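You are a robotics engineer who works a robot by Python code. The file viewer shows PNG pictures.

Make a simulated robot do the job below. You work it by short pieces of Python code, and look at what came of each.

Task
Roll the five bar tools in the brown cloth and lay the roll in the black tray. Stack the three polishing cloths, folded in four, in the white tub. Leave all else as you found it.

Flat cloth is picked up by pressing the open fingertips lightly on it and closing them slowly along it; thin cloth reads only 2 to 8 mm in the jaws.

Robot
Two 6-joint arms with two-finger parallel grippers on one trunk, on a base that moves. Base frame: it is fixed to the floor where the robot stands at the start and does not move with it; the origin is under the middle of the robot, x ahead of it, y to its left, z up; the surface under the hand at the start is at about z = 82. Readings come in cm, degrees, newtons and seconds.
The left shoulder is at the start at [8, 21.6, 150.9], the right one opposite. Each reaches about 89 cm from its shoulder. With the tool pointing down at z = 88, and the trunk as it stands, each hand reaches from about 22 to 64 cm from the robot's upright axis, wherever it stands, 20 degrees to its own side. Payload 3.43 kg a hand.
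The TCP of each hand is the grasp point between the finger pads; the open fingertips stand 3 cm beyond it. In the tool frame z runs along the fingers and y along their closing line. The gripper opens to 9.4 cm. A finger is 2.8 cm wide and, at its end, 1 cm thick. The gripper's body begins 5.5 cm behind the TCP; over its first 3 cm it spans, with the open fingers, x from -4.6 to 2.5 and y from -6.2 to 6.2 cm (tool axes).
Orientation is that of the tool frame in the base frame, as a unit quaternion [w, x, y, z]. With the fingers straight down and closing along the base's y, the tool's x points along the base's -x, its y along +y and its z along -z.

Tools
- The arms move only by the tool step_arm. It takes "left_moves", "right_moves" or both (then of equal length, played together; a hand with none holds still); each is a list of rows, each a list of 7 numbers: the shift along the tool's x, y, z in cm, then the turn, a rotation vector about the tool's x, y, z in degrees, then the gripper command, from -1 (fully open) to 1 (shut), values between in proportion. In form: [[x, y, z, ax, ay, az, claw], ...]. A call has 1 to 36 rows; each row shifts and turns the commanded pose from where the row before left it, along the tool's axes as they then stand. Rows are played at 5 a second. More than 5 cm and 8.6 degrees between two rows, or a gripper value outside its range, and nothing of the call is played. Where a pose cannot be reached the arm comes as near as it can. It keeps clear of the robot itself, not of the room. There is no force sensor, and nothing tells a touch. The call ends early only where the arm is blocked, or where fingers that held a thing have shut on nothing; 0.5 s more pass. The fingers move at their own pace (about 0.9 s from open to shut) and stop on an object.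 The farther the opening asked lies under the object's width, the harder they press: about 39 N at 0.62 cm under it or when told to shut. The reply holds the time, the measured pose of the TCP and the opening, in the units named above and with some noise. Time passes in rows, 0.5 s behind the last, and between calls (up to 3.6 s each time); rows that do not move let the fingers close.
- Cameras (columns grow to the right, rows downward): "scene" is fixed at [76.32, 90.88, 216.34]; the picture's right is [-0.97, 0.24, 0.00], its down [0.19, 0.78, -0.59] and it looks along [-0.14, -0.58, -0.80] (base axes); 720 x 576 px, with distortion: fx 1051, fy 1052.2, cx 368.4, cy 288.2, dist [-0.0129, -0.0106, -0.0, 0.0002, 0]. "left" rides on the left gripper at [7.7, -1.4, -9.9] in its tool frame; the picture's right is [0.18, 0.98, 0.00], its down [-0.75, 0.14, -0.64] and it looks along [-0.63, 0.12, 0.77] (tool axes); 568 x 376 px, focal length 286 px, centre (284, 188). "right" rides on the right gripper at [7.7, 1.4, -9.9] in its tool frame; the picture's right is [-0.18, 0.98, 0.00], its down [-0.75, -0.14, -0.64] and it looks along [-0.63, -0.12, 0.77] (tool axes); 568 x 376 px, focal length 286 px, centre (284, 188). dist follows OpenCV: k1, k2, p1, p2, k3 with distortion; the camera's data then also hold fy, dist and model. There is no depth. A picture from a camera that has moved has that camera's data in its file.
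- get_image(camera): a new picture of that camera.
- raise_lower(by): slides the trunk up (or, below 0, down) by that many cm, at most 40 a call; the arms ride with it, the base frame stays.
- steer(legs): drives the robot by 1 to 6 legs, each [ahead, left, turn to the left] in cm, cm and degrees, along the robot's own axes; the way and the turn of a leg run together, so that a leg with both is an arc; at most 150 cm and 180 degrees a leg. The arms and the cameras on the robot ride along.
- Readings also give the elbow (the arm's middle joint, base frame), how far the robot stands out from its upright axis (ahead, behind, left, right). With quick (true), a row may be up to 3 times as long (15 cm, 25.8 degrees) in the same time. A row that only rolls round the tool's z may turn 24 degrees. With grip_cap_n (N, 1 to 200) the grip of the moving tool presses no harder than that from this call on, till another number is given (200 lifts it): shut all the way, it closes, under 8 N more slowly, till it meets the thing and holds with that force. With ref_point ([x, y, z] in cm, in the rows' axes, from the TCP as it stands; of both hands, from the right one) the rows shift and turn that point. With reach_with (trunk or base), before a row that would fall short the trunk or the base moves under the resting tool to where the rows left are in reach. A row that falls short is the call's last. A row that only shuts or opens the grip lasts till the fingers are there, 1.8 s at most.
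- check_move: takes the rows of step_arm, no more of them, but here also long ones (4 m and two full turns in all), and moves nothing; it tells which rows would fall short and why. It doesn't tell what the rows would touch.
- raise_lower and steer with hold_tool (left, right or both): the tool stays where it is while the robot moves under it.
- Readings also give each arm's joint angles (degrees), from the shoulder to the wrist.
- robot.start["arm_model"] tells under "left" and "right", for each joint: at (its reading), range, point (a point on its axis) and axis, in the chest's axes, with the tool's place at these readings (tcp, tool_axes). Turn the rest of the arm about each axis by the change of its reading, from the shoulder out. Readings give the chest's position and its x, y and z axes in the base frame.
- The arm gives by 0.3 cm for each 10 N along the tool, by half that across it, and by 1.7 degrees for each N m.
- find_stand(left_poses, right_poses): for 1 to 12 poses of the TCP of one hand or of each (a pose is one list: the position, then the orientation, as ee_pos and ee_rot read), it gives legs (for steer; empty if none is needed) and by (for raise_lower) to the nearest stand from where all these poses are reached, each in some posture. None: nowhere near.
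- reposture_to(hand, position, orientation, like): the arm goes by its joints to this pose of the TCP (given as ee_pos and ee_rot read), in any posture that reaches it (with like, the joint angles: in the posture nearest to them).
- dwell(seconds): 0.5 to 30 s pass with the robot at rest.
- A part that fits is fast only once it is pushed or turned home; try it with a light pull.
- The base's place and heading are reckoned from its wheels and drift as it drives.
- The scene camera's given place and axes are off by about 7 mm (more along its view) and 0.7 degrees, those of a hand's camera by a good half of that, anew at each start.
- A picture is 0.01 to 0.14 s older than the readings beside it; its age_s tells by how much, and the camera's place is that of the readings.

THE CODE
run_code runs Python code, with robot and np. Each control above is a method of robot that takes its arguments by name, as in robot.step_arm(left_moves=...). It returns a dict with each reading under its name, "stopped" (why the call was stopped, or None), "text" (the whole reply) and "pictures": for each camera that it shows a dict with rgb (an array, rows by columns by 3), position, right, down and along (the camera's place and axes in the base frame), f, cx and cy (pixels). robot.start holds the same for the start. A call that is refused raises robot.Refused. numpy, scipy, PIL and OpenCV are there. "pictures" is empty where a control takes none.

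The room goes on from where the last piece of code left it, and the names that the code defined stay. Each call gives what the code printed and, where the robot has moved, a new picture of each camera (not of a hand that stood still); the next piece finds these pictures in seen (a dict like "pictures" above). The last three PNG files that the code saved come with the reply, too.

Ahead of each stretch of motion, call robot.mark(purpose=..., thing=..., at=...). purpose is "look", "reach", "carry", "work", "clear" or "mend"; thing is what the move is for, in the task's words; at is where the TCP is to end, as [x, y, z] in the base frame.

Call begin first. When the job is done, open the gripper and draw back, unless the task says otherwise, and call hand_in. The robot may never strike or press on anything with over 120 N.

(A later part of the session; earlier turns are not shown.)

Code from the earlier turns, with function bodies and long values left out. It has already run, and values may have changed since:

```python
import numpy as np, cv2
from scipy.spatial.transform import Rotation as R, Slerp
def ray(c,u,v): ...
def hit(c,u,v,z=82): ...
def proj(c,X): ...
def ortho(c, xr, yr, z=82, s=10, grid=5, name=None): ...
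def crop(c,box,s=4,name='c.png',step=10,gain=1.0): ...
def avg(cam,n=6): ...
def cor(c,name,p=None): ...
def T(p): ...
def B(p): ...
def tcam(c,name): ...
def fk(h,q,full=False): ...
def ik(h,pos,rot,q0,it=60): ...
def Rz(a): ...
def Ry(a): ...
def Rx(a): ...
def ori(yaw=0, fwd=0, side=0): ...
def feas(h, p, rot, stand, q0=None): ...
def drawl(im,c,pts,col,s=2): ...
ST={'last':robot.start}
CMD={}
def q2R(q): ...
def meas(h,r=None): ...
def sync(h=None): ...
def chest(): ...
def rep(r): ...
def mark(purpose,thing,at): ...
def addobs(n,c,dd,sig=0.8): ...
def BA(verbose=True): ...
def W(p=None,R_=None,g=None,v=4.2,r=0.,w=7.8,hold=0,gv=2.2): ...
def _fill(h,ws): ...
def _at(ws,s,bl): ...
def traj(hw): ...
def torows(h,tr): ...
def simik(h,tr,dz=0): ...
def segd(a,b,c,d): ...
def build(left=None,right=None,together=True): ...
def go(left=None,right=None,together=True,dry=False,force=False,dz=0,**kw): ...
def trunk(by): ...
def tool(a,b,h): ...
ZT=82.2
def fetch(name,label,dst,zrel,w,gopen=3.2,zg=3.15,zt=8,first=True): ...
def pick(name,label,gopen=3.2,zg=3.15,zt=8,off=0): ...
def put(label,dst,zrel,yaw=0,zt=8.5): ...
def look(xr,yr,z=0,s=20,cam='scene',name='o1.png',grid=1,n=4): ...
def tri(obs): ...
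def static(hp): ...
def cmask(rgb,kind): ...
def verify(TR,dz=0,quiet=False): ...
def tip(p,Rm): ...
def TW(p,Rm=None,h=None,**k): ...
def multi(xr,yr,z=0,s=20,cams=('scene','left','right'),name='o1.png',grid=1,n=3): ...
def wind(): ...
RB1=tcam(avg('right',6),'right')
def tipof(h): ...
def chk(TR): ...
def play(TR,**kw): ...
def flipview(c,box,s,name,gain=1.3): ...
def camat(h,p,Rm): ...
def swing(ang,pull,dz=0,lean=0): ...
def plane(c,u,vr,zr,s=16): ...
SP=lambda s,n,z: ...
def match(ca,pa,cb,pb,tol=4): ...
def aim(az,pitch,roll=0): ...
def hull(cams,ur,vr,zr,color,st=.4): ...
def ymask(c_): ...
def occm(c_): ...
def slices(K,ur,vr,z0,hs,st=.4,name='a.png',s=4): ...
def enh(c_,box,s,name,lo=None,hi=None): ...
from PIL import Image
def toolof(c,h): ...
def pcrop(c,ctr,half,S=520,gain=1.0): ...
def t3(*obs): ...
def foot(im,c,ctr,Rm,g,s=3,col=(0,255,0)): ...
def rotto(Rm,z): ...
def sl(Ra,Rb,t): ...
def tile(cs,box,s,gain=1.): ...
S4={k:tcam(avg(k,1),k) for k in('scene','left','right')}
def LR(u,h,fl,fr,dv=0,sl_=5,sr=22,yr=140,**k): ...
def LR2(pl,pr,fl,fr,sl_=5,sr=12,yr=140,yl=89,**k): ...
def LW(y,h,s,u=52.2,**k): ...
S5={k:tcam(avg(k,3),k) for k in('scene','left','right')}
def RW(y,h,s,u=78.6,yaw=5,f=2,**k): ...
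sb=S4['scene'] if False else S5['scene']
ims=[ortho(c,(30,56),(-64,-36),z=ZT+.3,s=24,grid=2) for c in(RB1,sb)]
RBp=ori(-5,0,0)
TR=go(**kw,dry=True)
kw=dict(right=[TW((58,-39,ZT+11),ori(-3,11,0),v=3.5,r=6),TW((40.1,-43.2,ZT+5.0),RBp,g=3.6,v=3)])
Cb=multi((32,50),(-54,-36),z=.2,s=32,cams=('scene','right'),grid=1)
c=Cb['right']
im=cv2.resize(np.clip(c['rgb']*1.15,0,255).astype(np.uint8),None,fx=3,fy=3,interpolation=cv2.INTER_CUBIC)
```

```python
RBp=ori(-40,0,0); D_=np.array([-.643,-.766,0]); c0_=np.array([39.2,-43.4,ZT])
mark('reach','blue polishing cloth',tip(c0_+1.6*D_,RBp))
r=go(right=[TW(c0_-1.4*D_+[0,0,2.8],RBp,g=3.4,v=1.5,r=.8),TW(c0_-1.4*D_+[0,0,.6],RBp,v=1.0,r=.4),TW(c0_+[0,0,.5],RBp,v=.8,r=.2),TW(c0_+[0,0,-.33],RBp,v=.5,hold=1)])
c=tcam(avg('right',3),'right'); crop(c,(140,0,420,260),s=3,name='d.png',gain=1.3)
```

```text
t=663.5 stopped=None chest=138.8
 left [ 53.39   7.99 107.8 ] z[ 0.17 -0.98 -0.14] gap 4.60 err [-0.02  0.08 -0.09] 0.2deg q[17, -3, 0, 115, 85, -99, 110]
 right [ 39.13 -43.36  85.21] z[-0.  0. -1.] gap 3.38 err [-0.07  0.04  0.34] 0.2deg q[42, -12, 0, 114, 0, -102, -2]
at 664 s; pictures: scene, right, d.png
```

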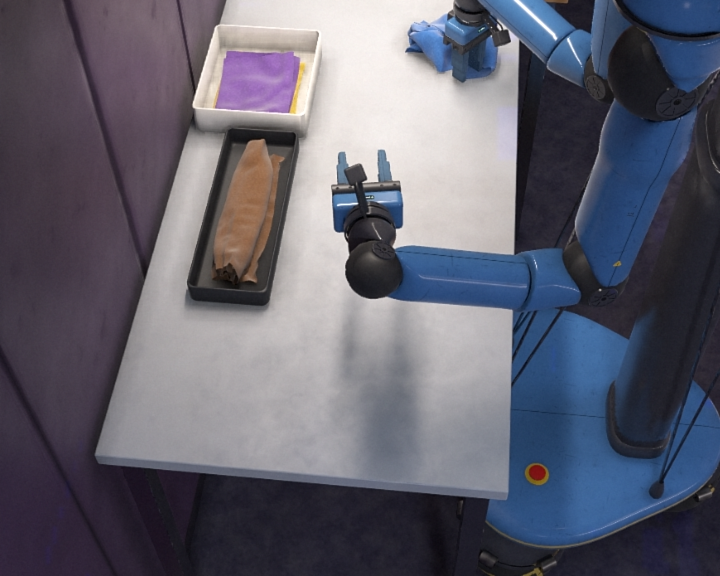

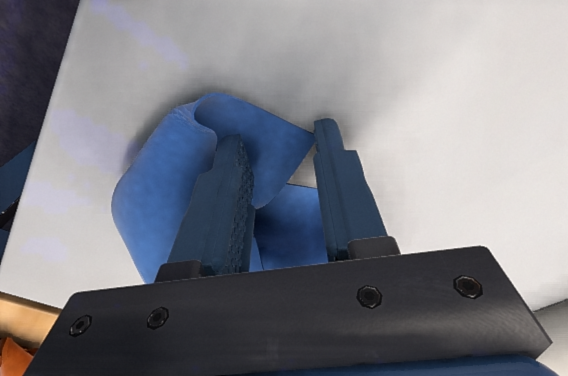

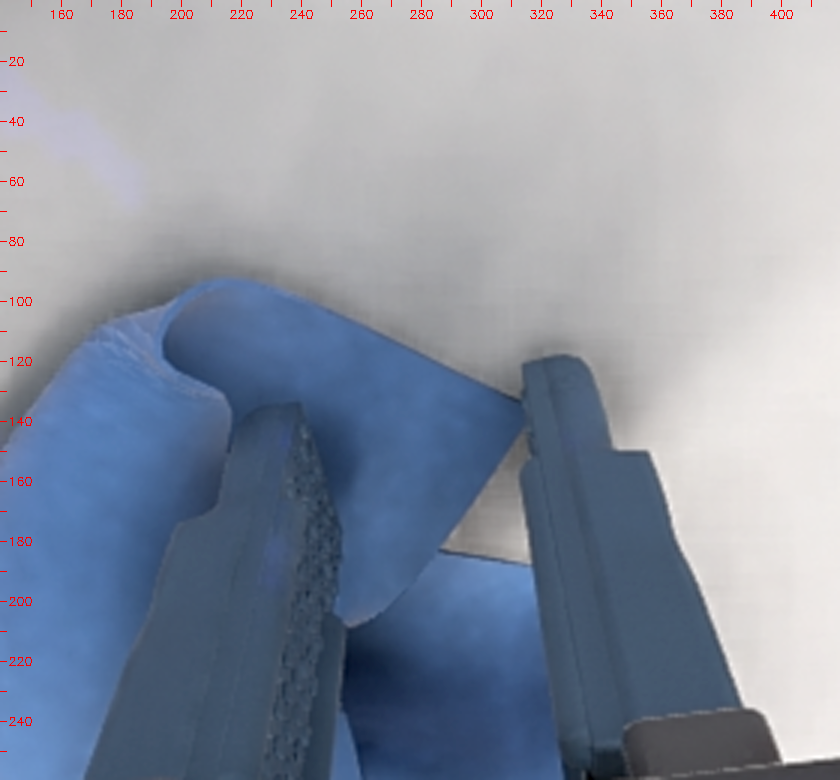

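```python
Rt=RBp@Rx(4)
ca=c0_+.55*D_            # gap 2.3: inner stays, outer 1.1 further in
cb=ca+.7*D_              # gap 3.7: outer stays
r=go(right=[TW(c0_+[0,0,.35],RBp,v=.7),TW(ca+[0,0,.4],Rt,g=2.3,gv=1.1,hold=2),TW(ca+[0,0,-.25],Rt,v=.5),TW(cb+[0,0,-.2],Rt,g=3.7,gv=.5,hold=1),TW(cb+[0,0,-.36],RBp@Rx(.5),v=.4,hold=1)])
c=tcam(avg('right',3),'right'); crop(c,(140,0,420,260),s=3,name='d.png',gain=1.3)
```

```text
t=666.6 stopped=None chest=138.8
 left [ 53.39   7.98 107.81] z[ 0.17 -0.98 -0.14] gap 4.60 err [-0.02  0.07 -0.08] 0.1deg q[17, -3, 0, 115, 85, -99, 110]
 right [ 38.41 -44.32  85.23] z[-0.01 -0.02 -1.  ] gap 3.72 err [0.   0.02 0.39] 0.6deg q[44, -12, 0, 114, -1, -102, -4]
at 667 s; pictures: scene, right, d.png
```

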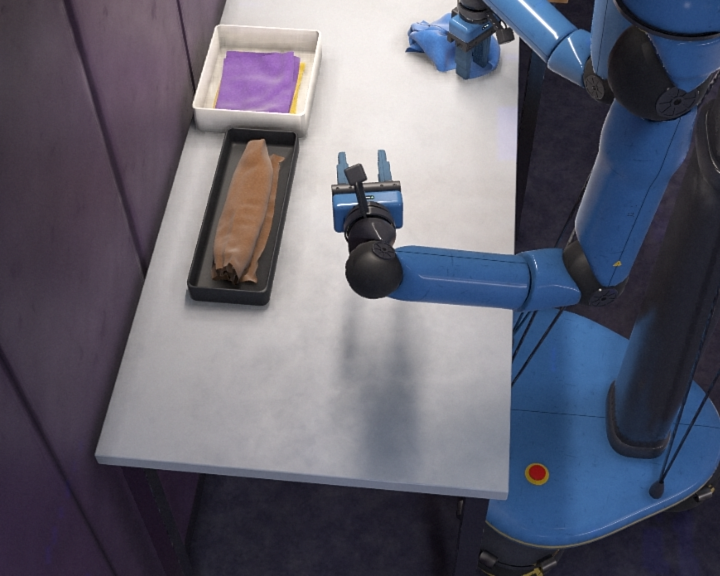

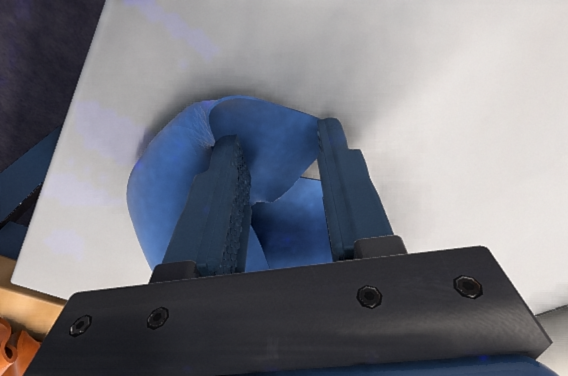

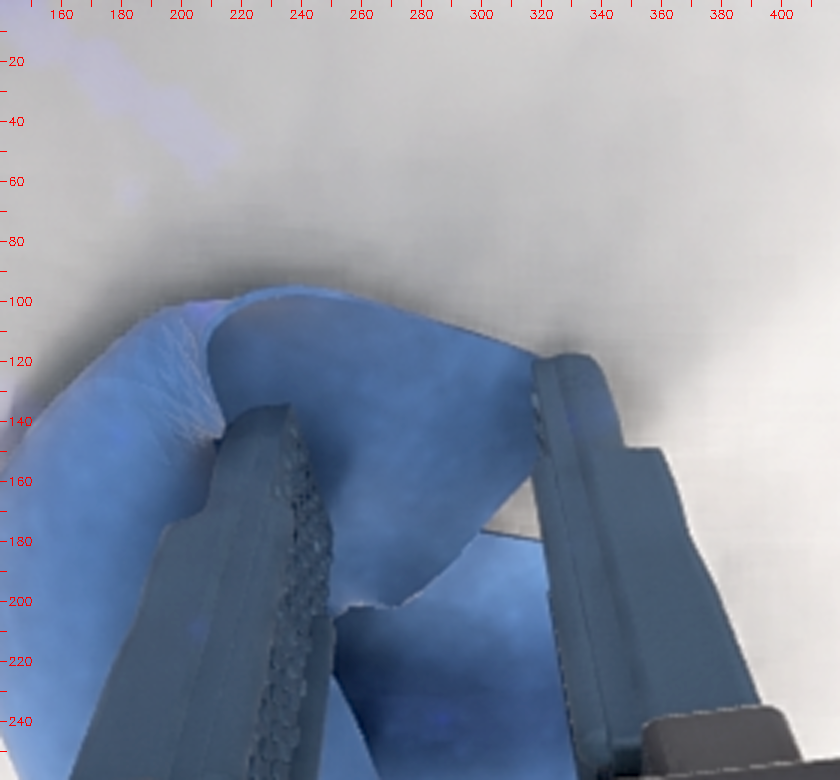

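```python
r=go(right=[TW(cb+1.4*D_+[0,0,-.36],RBp,g=0,gv=.55,hold=2)])
c=tcam(avg('right',3),'right'); crop(c,(140,0,420,260),s=3,name='d.png',gain=1.3)
```

```text
t=668.7 stopped=None chest=138.8
 left [ 53.4    8.01 107.79] z[ 0.17 -0.98 -0.14] gap 4.60 err [-0.01  0.1  -0.1 ] 0.2deg q[17, -3, 0, 115, 85, -99, 110]
 right [ 37.55 -45.35  85.28] z[-0. -0. -1.] gap 0.23 err [0.05 0.08 0.44] 0.2deg q[47, -12, 0, 114, 0, -102, -8]
at 669 s; pictures: scene, right, d.png
```

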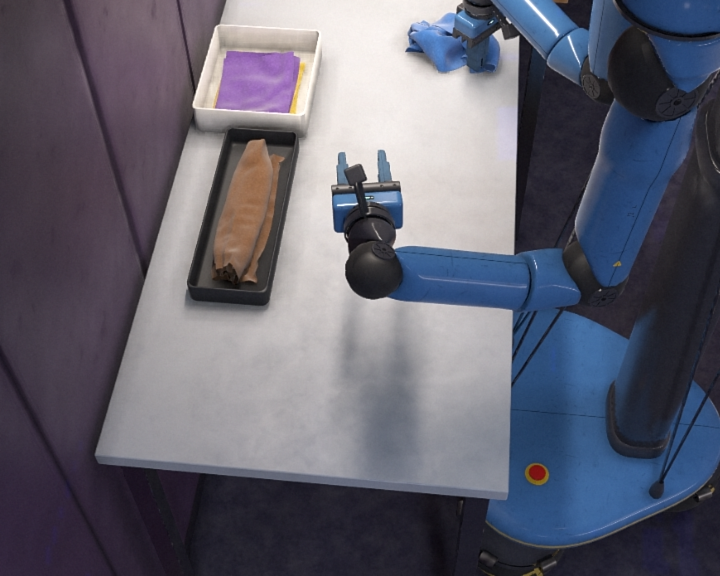

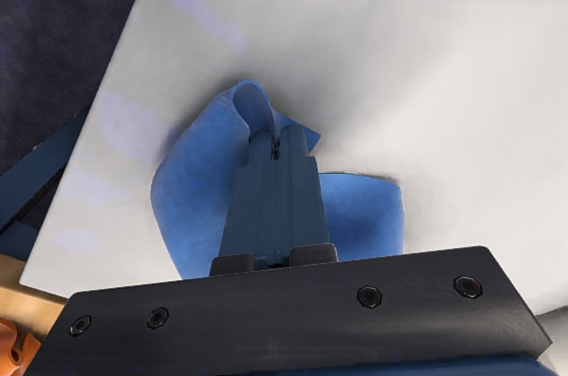

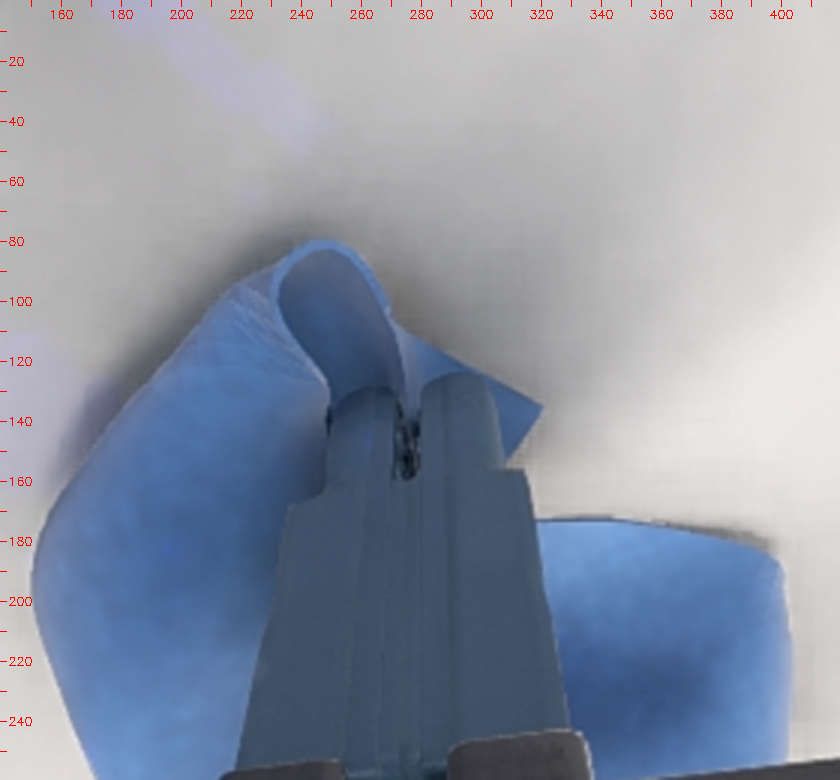

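```python
Rh=ori(-90,52,12)
mark('carry','blue polishing cloth',tip((58,-12,ZT+43),Rh))
r=robot.raise_lower(by=12,hold_tool='left'); ST['last']=r; sync(); rep(r)
kw=dict(right=[TW((48,-44,ZT+30),ori(-60,30,0),v=3,r=7),TW((56,-30,ZT+41),ori(-80,46,6),v=2.8,r=6),TW((58,-12,ZT+43),Rh,v=2.2)])
TR=go(**kw,dry=True); chk(TR)
```

```text
t=671.0 stopped=None chest=150.8
 left [ 53.46   7.92 107.7 ] z[ 0.18 -0.97 -0.14] gap 4.60 err [0. 0. 0.] 0.0deg q[17, -4, 0, 94, 82, -96, 89]
 right [ 37.47 -45.38  97.03] z[-0.01  0.   -1.  ] gap 0.23 err [0. 0. 0.] 0.0deg q[47, -12, 0, 114, 0, -102, -8]
right rows 23 ik miss 2.74cm 2.9deg @16 max dq 7 j6 min -109 j4 min 116 elbow zmin 114 body low 21.5 qend [-25, 0, 0, 147, -13, -95, 114]
arm-arm clearance 22.9 @22
right hand would fall short: row 12, 13, 14, 15, 16, 17, 18, 19, 20, 21, 22, 23 (row 12: joint 3 at its end (1 is at the shoulder); short by 1.8 cm and 3.0 degrees; no clear posture reaches the last pose from here; it does with the base -7.1 cm ahead and 7.1 to the left; it does with the tool turned by [-9.0, -6.0, -10.0] degrees about the base axes; with reach_with the robot looks for a place from which the rows are in reach)
at 671 s; pictures: scene, right
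```

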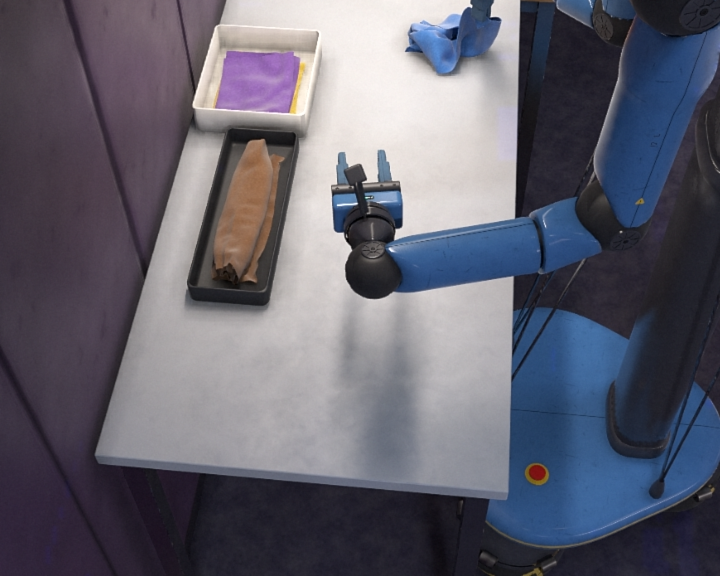

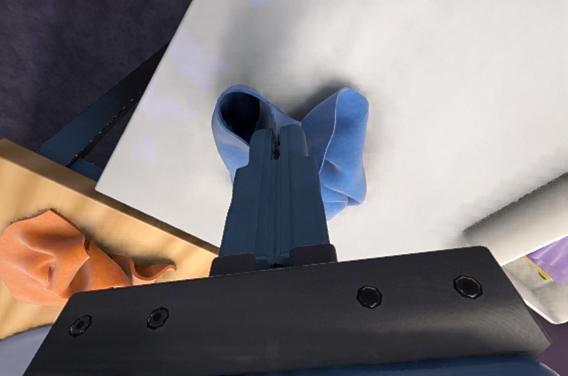

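```python
c=tcam(avg('right',3),'right'); crop(c,(190,60,390,240),s=5,name='d.png',gain=1.3)
cs=tcam(avg('scene',3),'scene'); crop(cs,(395,0,525,90),s=8,name='c.png')
cl=tcam(avg('left',3),'left'); crop(cl,(300,30,440,150),s=7,name='a.png',gain=1.1)
```

```text
at 671 s; pictures: d.png, c.png, a.png
```

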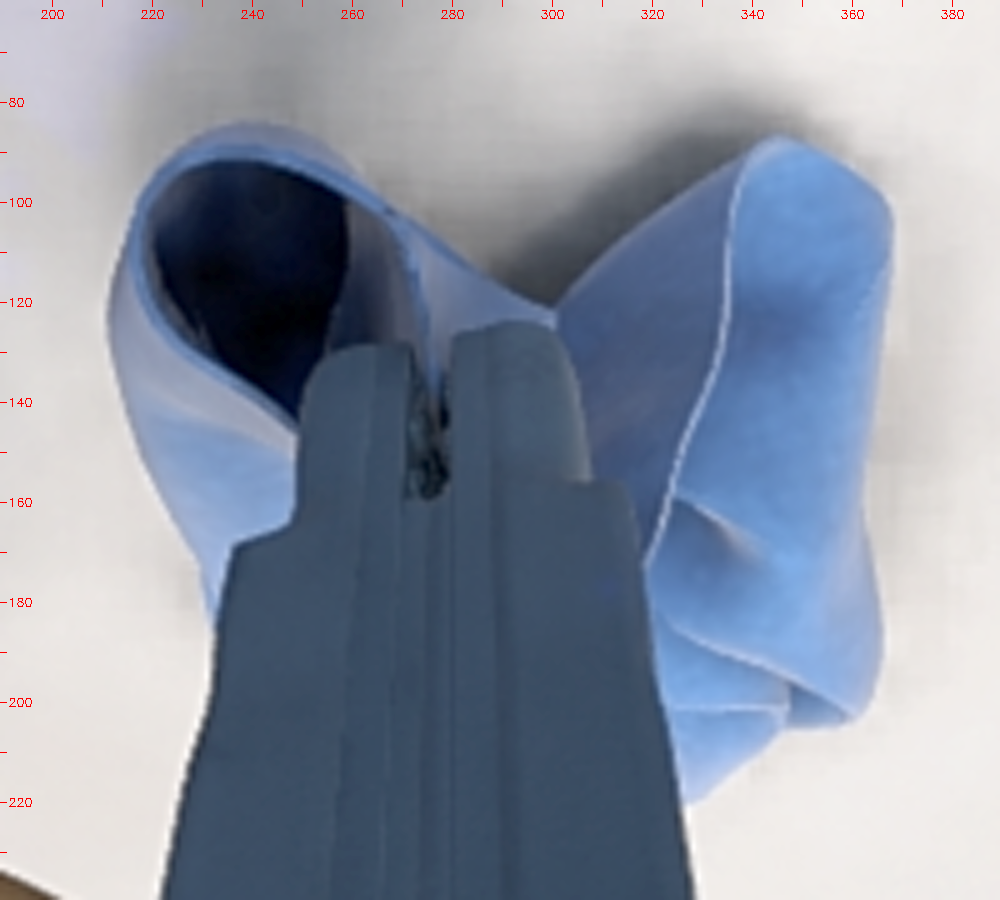

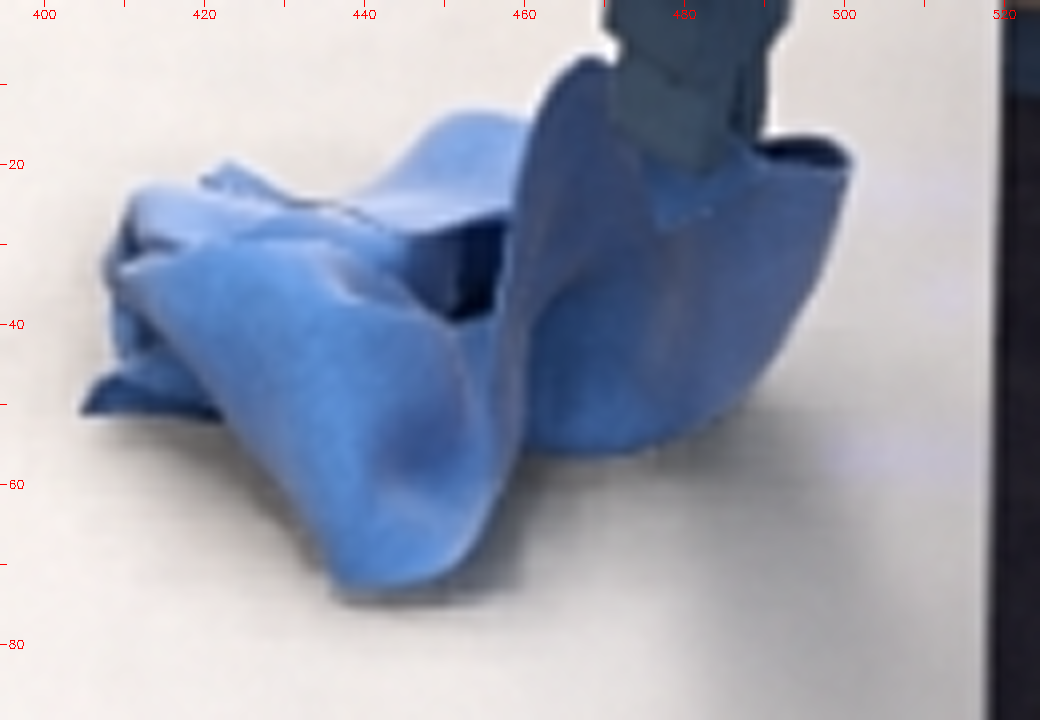

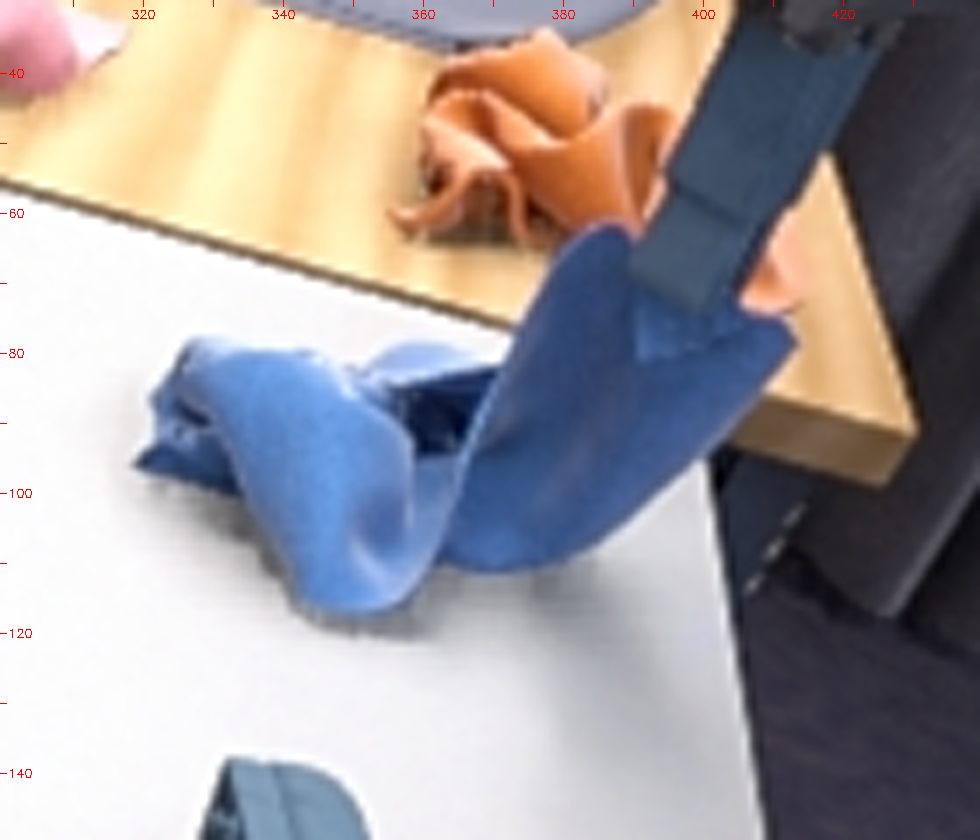

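```python
def frame(z,x):
    z=np.array(z,float); z/=np.linalg.norm(z); x=np.array(x,float); x-=z*(x@z); x/=np.linalg.norm(x); return np.array([x,np.cross(z,x),z]).T
Rh=frame([.56,.6,-.57],[-.62,.75,.2]); Rm1=frame([.6,.12,-.79],[-.45,.85,-.2]); Rm0=frame([.3,0,-.95],[-.68,.73,-.2])
kw=dict(right=[TW((47,-46,ZT+26),Rm0,v=2.8,r=7),TW((58,-42,ZT+40),Rm1,v=2.8,r=6),TW((58.5,-12,ZT+43),Rh,v=2.3)])
TR=go(**kw,dry=True); chk(TR)
```

```text
right rows 25 ik miss 0.34cm 1.6deg @9 max dq 6 j6 min -115 j4 min 115 elbow zmin 114 body low 21.5 qend [3, 3, 0, 142, 40, -99, 77]
arm-arm clearance 23.3 @24
right hand would fall short: row 9 (row 9: joint 5 at its end (1 is at the shoulder); short by 2.9 cm and 4.0 degrees; another posture of the arm reaches the last pose; with reach_with the robot looks for a place from which the rows are in reach)
at 671 s; pictures: scene
```

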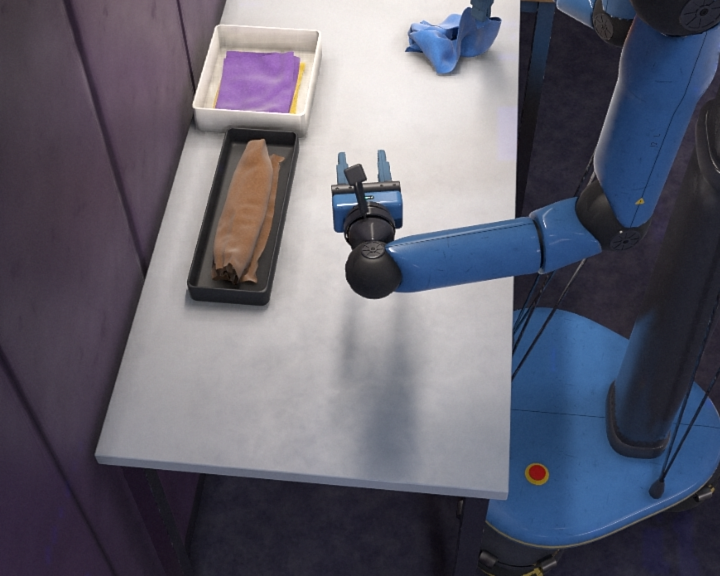

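```python
Rm1=frame([.67,.1,-.73],[-.45,.85,-.2]); Rm0=frame([.42,-.03,-.9],[-.68,.73,-.2])
kw=dict(right=[TW((48,-46,ZT+26),Rm0,v=2.8,r=7),TW((58.5,-42,ZT+40),Rm1,v=2.8,r=6),TW((58.5,-12,ZT+43),Rh,v=2.3)])
r=go(**kw)
```

```text
t=676.6 stopped=None chest=150.7
 left [ 53.47   7.92 107.76] z[ 0.17 -0.98 -0.14] gap 4.60 err [0.01 0.   0.06] 0.1deg q[17, -4, 0, 94, 82, -97, 89]
 right [ 56.73 -13.78 126.87] z[ 0.57  0.59 -0.57] gap 0.23 err [-0.09  0.02 -0.04] 0.5deg q[3, 3, 0, 142, 39, -99, 77]
at 677 s; pictures: scene, right
```

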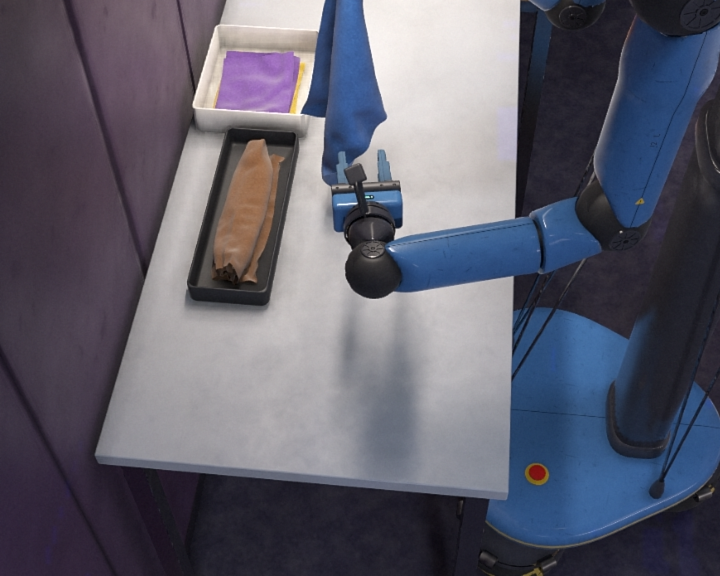

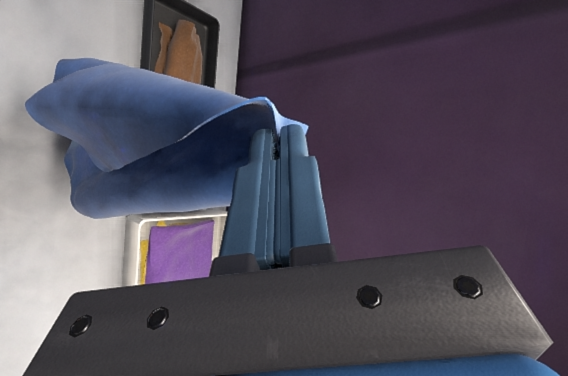

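```python
S7={k:tcam(avg(k,1),k) for k in('scene','left','right')}
crop(S7['scene'],(280,0,440,200),s=5,name='c.png',gain=1.4)
crop(S7['left'],(180,0,420,170),s=5,name='a.png',gain=1.3)
crop(S7['right'],(0,20,320,250),s=3,name='d.png',gain=1.3)
```

```text
at 681 s; pictures: c.png, a.png, d.png
```

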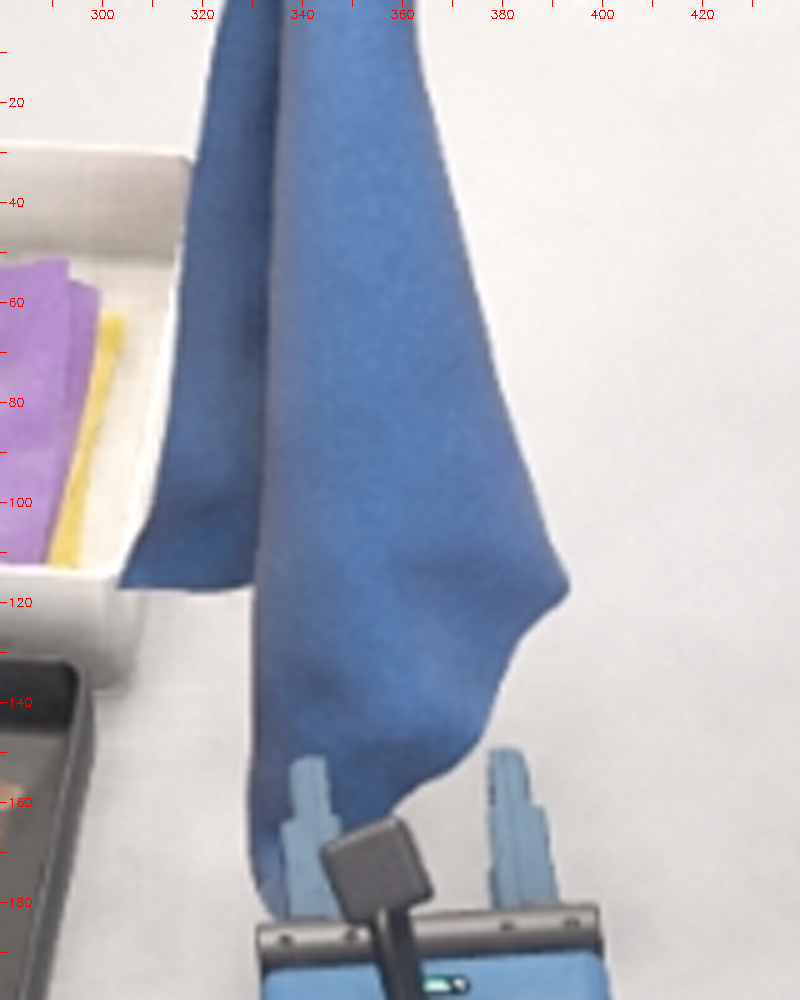

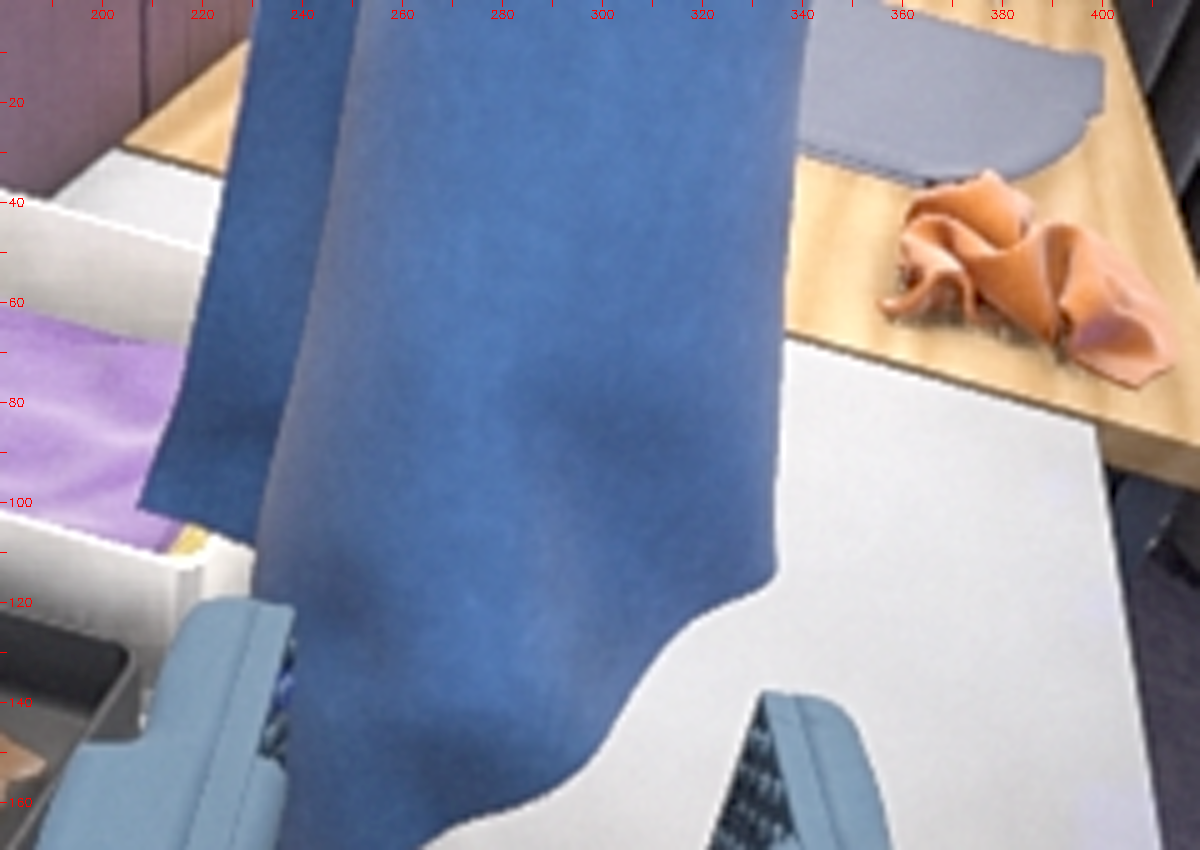

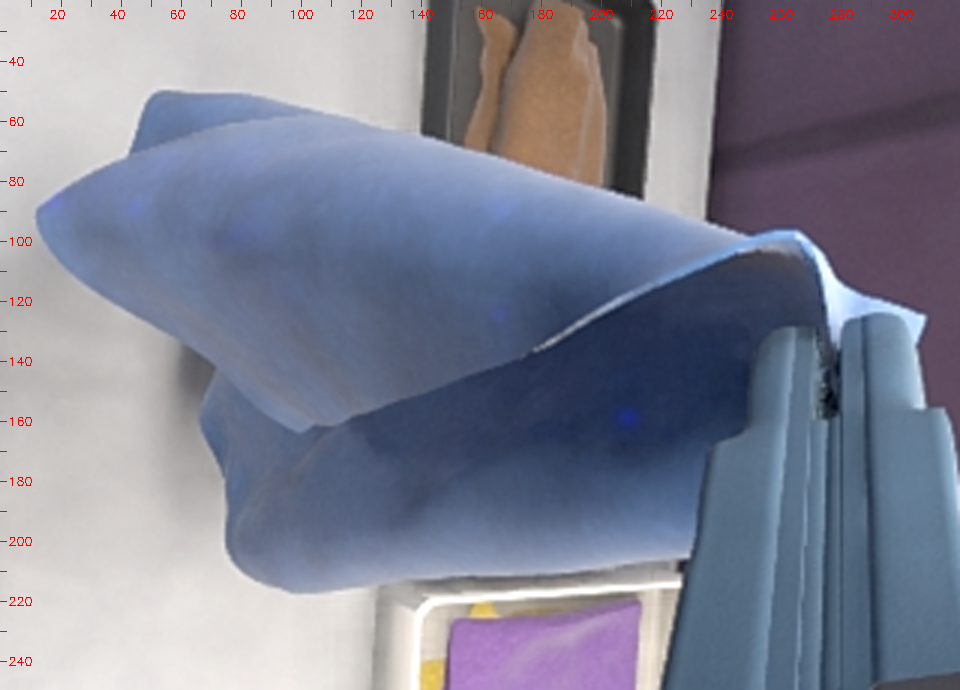

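```python
tp=tipof('right')
x=t3((S7['scene'],(303,117)),(S7['left'],(207,101))); print(np.linalg.norm(x-tp))
x2=t3((S7['scene'],(393.5,117)),(S7['left'],(335,114)),(S7['right'],(12,91))); print(np.linalg.norm(x2-tp))
x3=t3((S7['scene'],(329,116.5)),(S7['left'],(230,108)))
x4=t3((S7['scene'],(313.5,85)),(S7['left'],(217,70)))
d=ray(S7['right'],100,163); o=np.array(S7['right']['position'])
for L in(23,26,30):
    ts=np.linspace(10,60,500); P2=o+ts[:,None]*d; k=np.argmin(np.abs(np.linalg.norm(P2-tp,axis=1)-L)+(ts<20)*99); print(L,(P2[k]-[0,0,ZT]).round(1))
```

```text
[ 65.85 -14.11  13.98] [[-0.3, 0.3], [0.4, -0.3]]
30.008259532448673
[50.5  -8.89 20.1 ] [[-0.7, 0.2], [0.3, -0.4], [-1.6, -0.1]]
24.457813652005925
[ 61.74 -12.5   15.45] [[-3.2, 2.5], [5.0, -2.3]]
[ 65.14 -17.91  16.95] [[-4.5, 3.3], [6.6, -2.7]]
23 [ 57.1 -14.2  20.1]
26 [ 58.  -14.3  17.1]
30 [ 59.2 -14.4  13.1]
at 681 s; pictures: none, as the robot has not moved
```

```python
Rh2=frame([.5,.66,-.56],[-.3,-.48,-.82]); Rh0=CMD['right'][1]
Rl=aim(-88,20,180)
print(np.degrees(R.from_matrix(Rh2@Rh0.T).magnitude()))
kw=dict(right=[TW((58,-12,ZT+43),Rh2,w=7)],left=[TW((57.5,4.5,ZT+16.5),Rl,g=5)])
mark('reach','blue polishing cloth',kw['left'][0]['p'])
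TR=go(**kw,dry=True); chk(TR)
r=go(**kw)
```

```text
110.0435993635256
left rows 17 ik miss 0.01cm 0.0deg @15 max dq 1 j6 min -97 j4 min 74 elbow zmin 114 body low 15.1 qend [12, 7, 0, 74, 69, -96, 78]
right rows 17 ik miss 0.00cm 0.0deg @0 max dq 7 j6 min -102 j4 min 140 elbow zmin 115 body low 41.1 qend [6, 4, 0, 140, 46, -102, -34]
arm-arm clearance 23.4 @0
every row is in reach
t=686.5 stopped=None chest=150.7
 left [57.38  7.34 99.78] z[ 0.03 -0.94 -0.34] gap 4.89 err [-0.02  0.03  0.05] 0.2deg q[12, 7, 0, 74, 69, -96, 78]
 right [ 56.43 -14.02 126.82] z[ 0.51  0.66 -0.56] gap 0.23 err [-0.07 -0.04 -0.06] 0.4deg q[6, 4, 0, 140, 46, -101, -34]
at 687 s; pictures: scene, right, left
```

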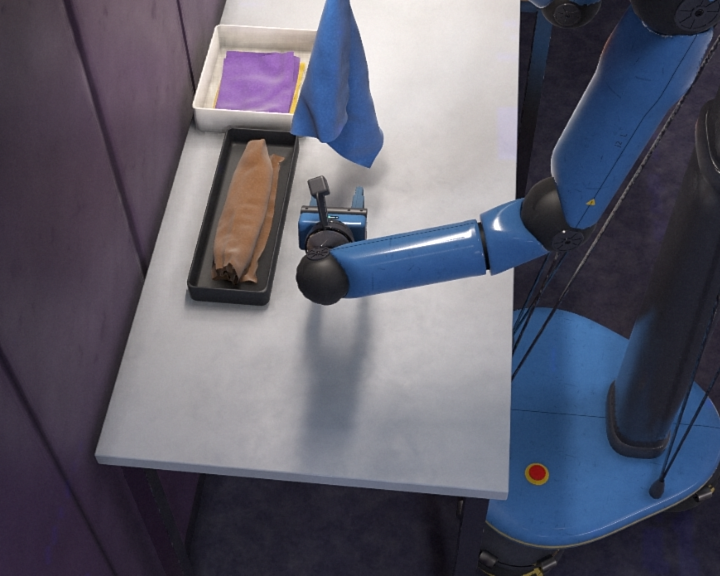

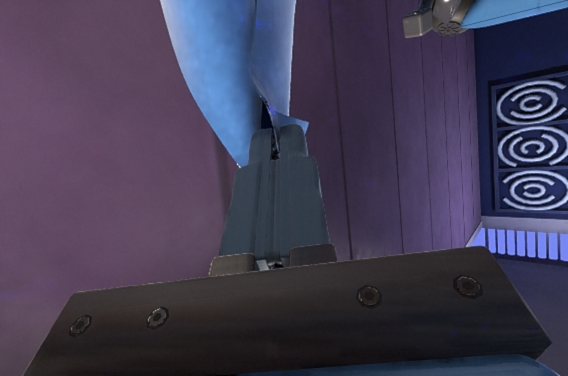

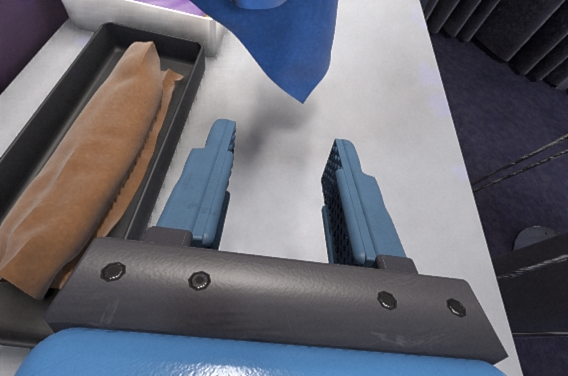

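```python
S8={k:tcam(avg(k,1),k) for k in('scene','left','right')}
crop(S8['scene'],(270,0,430,200),s=5,name='c.png',gain=1.4)
crop(S8['left'],(120,0,400,140),s=4,name='a.png',gain=1.3)
```

```text
at 689 s; pictures: c.png, a.png
```

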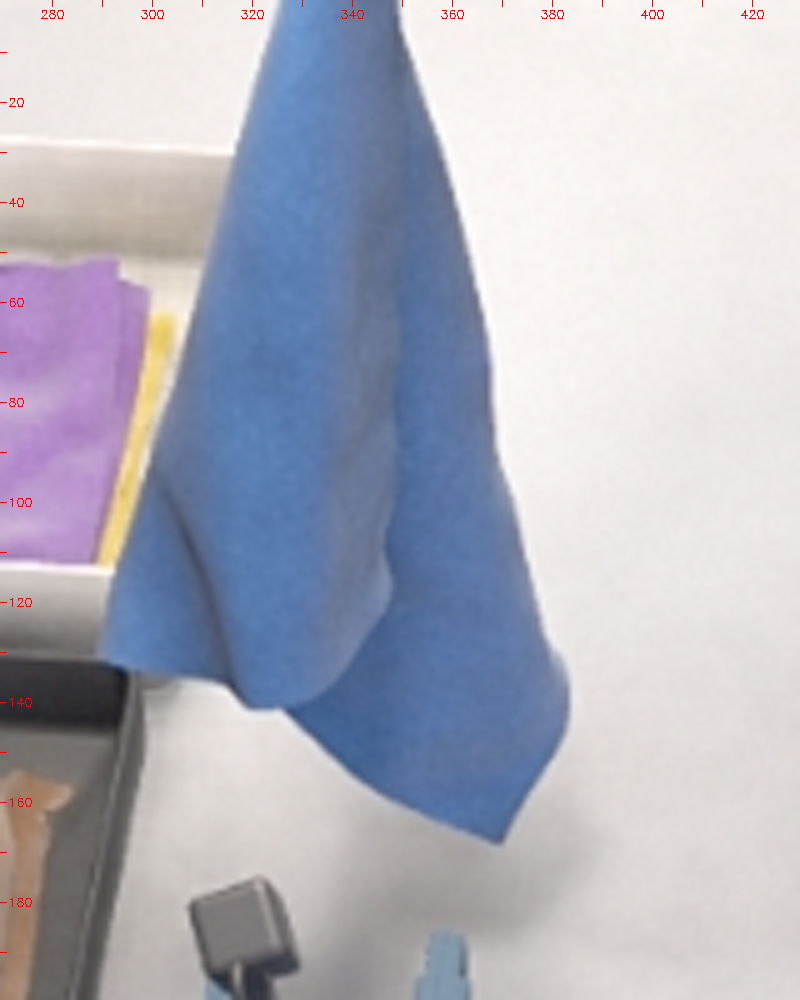

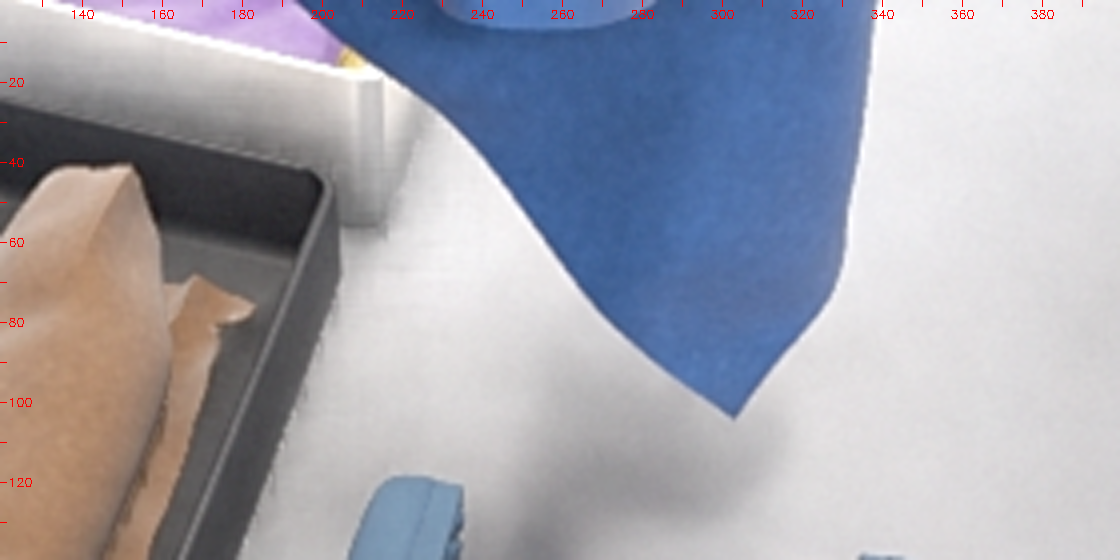

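```python
tp=tipof('right')
x=t3((S8['scene'],(370,168)),(S8['left'],(303,104))); print(np.linalg.norm(x-tp))
x=t3((S8['scene'],(325,141.5)),(S8['left'],(252,7))); print(np.linalg.norm(x-tp))
match(S8['scene'],{'a':(316,138),'b':(337,135),'c':(343,127),'d':(348,116)},S8['left'],{'p':(233,0),'q':(275,5),'r':(283,0)},tol=4)
def onsphere(c,px,ctr,L):
    d=ray(c,*px); o=np.array(c['position']); b=(o-ctr)@d; D=b*b-((o-ctr)@(o-ctr)-L*L)
    return [(o+(-b+s*np.sqrt(D))*d-[0,0,ZT]).round(1) for s in(-1,1)] if D>0 else None
for px in((348,116),(290,130),(316,138),(337,135)): print(px,onsphere(S8['scene'],px,tp,30),onsphere(S8['scene'],px,tp,27))
Image.fromarray(np.clip(S8['right']['rgb']*1.2,0,255).astype(np.uint8)).resize((1136,752),Image.LANCZOS).save('b.png')
crop(tcam(avg('scene',6),'scene'),(285,60,395,175),s=9,name='c.png',gain=1.5)
```

```text
[ 54.65 -12.16   5.01] [[-0.0, -0.0], [0.0, 0.0]]
38.13801776657306
[60.54 -3.56 19.25] [[0.0, 0.0], [-0.1, -0.0]]
25.331962445138227
a p [62.  -4.7 18.8] res 2.2
b q [59.2 -6.2 18.3] res 2.0
b r [58.8 -5.1 19.3] res 0.2
c r [58.7 -9.2 17.1] res 2.5
d r [ 58.7 -14.7  14.4] res 2.9
(348, 116) [array([53.7, 17.6, 45. ]), array([ 58.6, -15.8,  13.2])] [array([54.1, 14.7, 42.2]), array([ 58.1, -12.9,  16. ])]
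(290, 130) [array([61.1, 17.8, 42.3]), array([ 67.4, -10.4,  14.5])] [array([61.8, 14.4, 38.9]), array([66.6, -7. , 17.9])]
(316, 138) [array([57.8, 17.9, 41.3]), array([ 63.1, -10. ,  13.5])] [array([58.5, 14.5, 37.8]), array([62.5, -6.5, 16.9])]
(337, 135) [array([55.2, 17.8, 41.9]), array([ 59.9, -11.4,  13.1])] [array([55.7, 14.5, 38.6]), array([59.3, -8.1, 16.3])]
at 689 s; pictures: b.png, c.png
```

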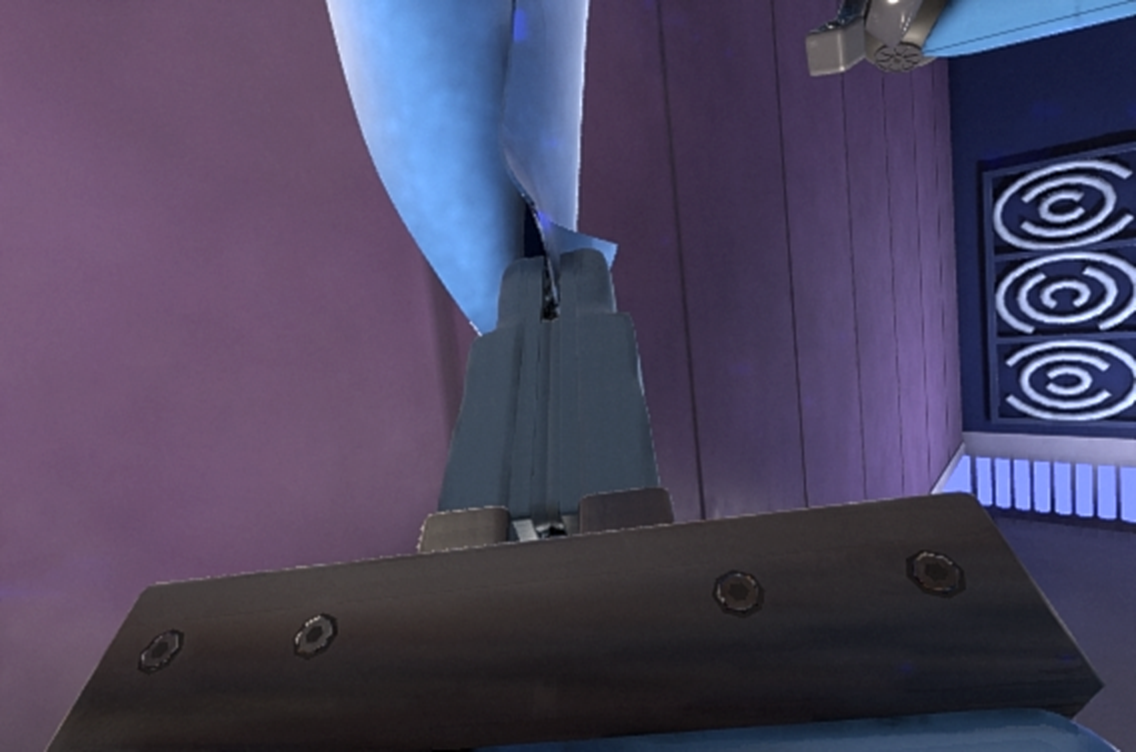

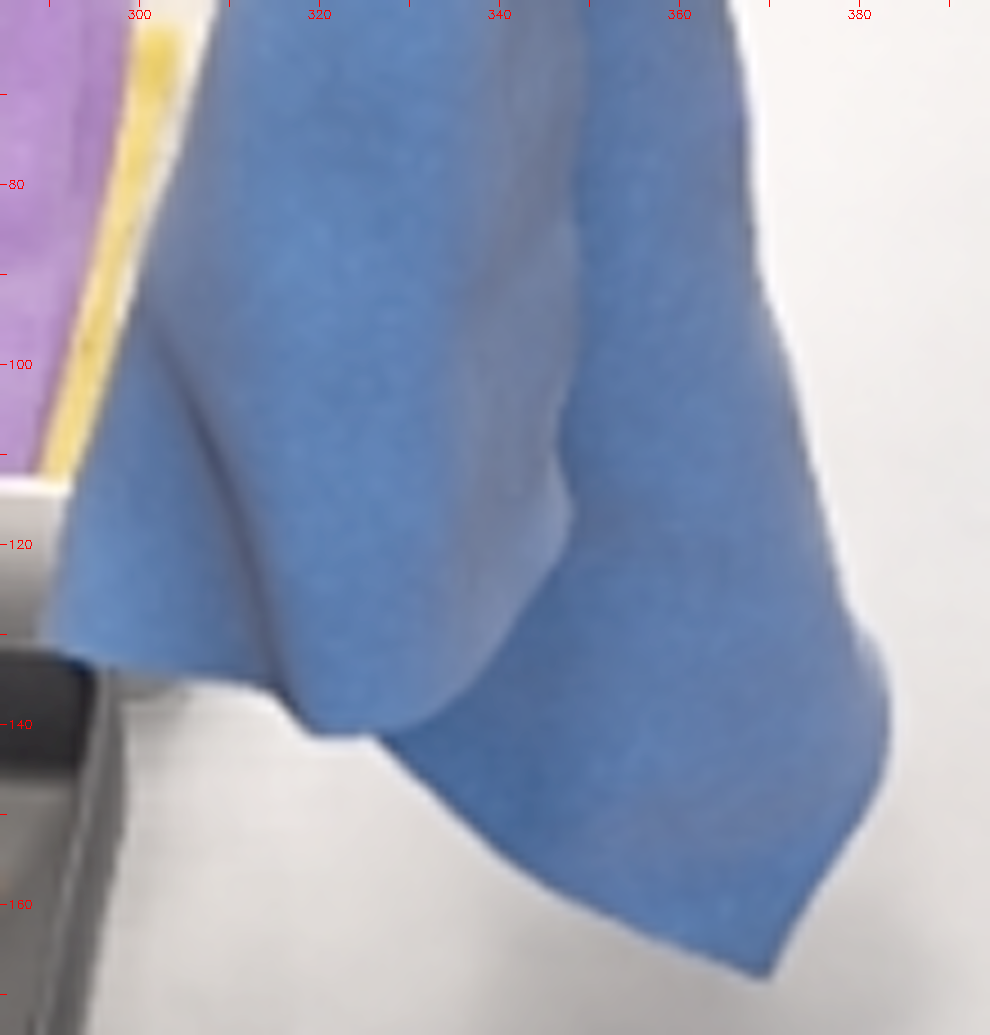

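```python
Rh3=sl(Rh0,Rh2,.5)
print(Rh3.round(2))
mark('work','blue polishing cloth',tip((58,-12,ZT+43),Rh3))
r=go(right=[TW((58,-12,ZT+43),Rh3,w=6)])
```

```text
[[-0.81 -0.21  0.54]
 [ 0.23  0.73  0.64]
 [-0.53  0.64 -0.55]]
t=691.5 stopped=None chest=150.7
 left [57.39  7.35 99.79] z[ 0.03 -0.94 -0.34] gap 4.89 err [-0.01  0.03  0.06] 0.2deg q[12, 7, 0, 74, 69, -96, 78]
 right [ 56.29 -13.94 126.79] z[ 0.55  0.63 -0.55] gap 0.23 err [-0.09 -0.02 -0.05] 0.4deg q[5, 2, 0, 142, 44, -99, 21]
at 692 s; pictures: scene, right
```

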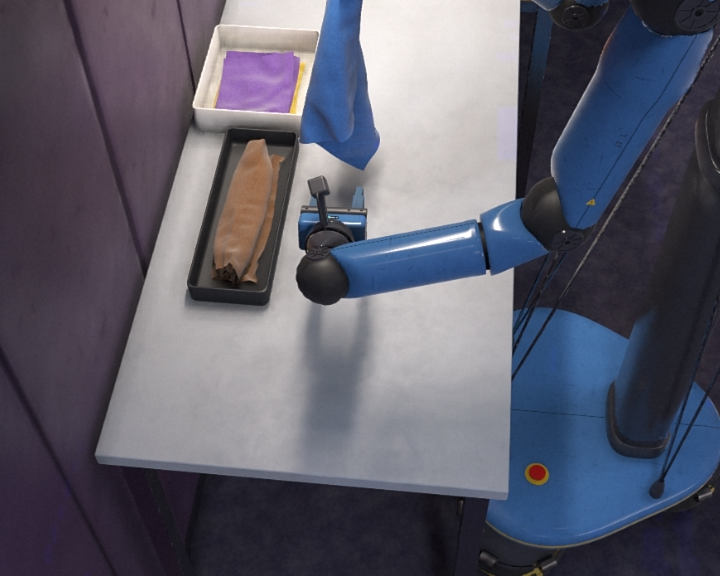

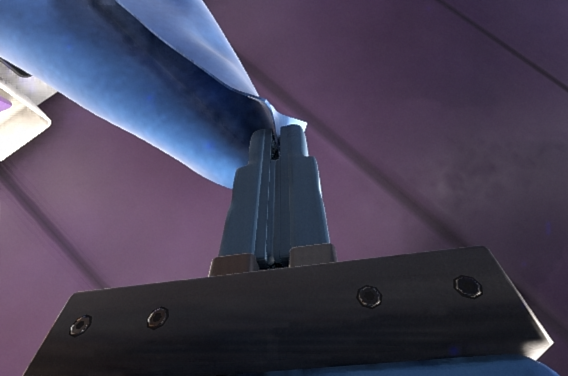

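```python
S8={k:tcam(avg(k,1),k) for k in('scene','left','right')}
crop(S8['scene'],(270,0,430,200),s=5,name='c.png',gain=1.4)
crop(S8['left'],(120,0,400,140),s=4,name='a.png',gain=1.3)
Image.fromarray(np.clip(S8['right']['rgb']*1.2,0,255).astype(np.uint8)).resize((1136,752),Image.LANCZOS).save('b.png')
```

```text
at 694 s; pictures: c.png, a.png, b.png
```

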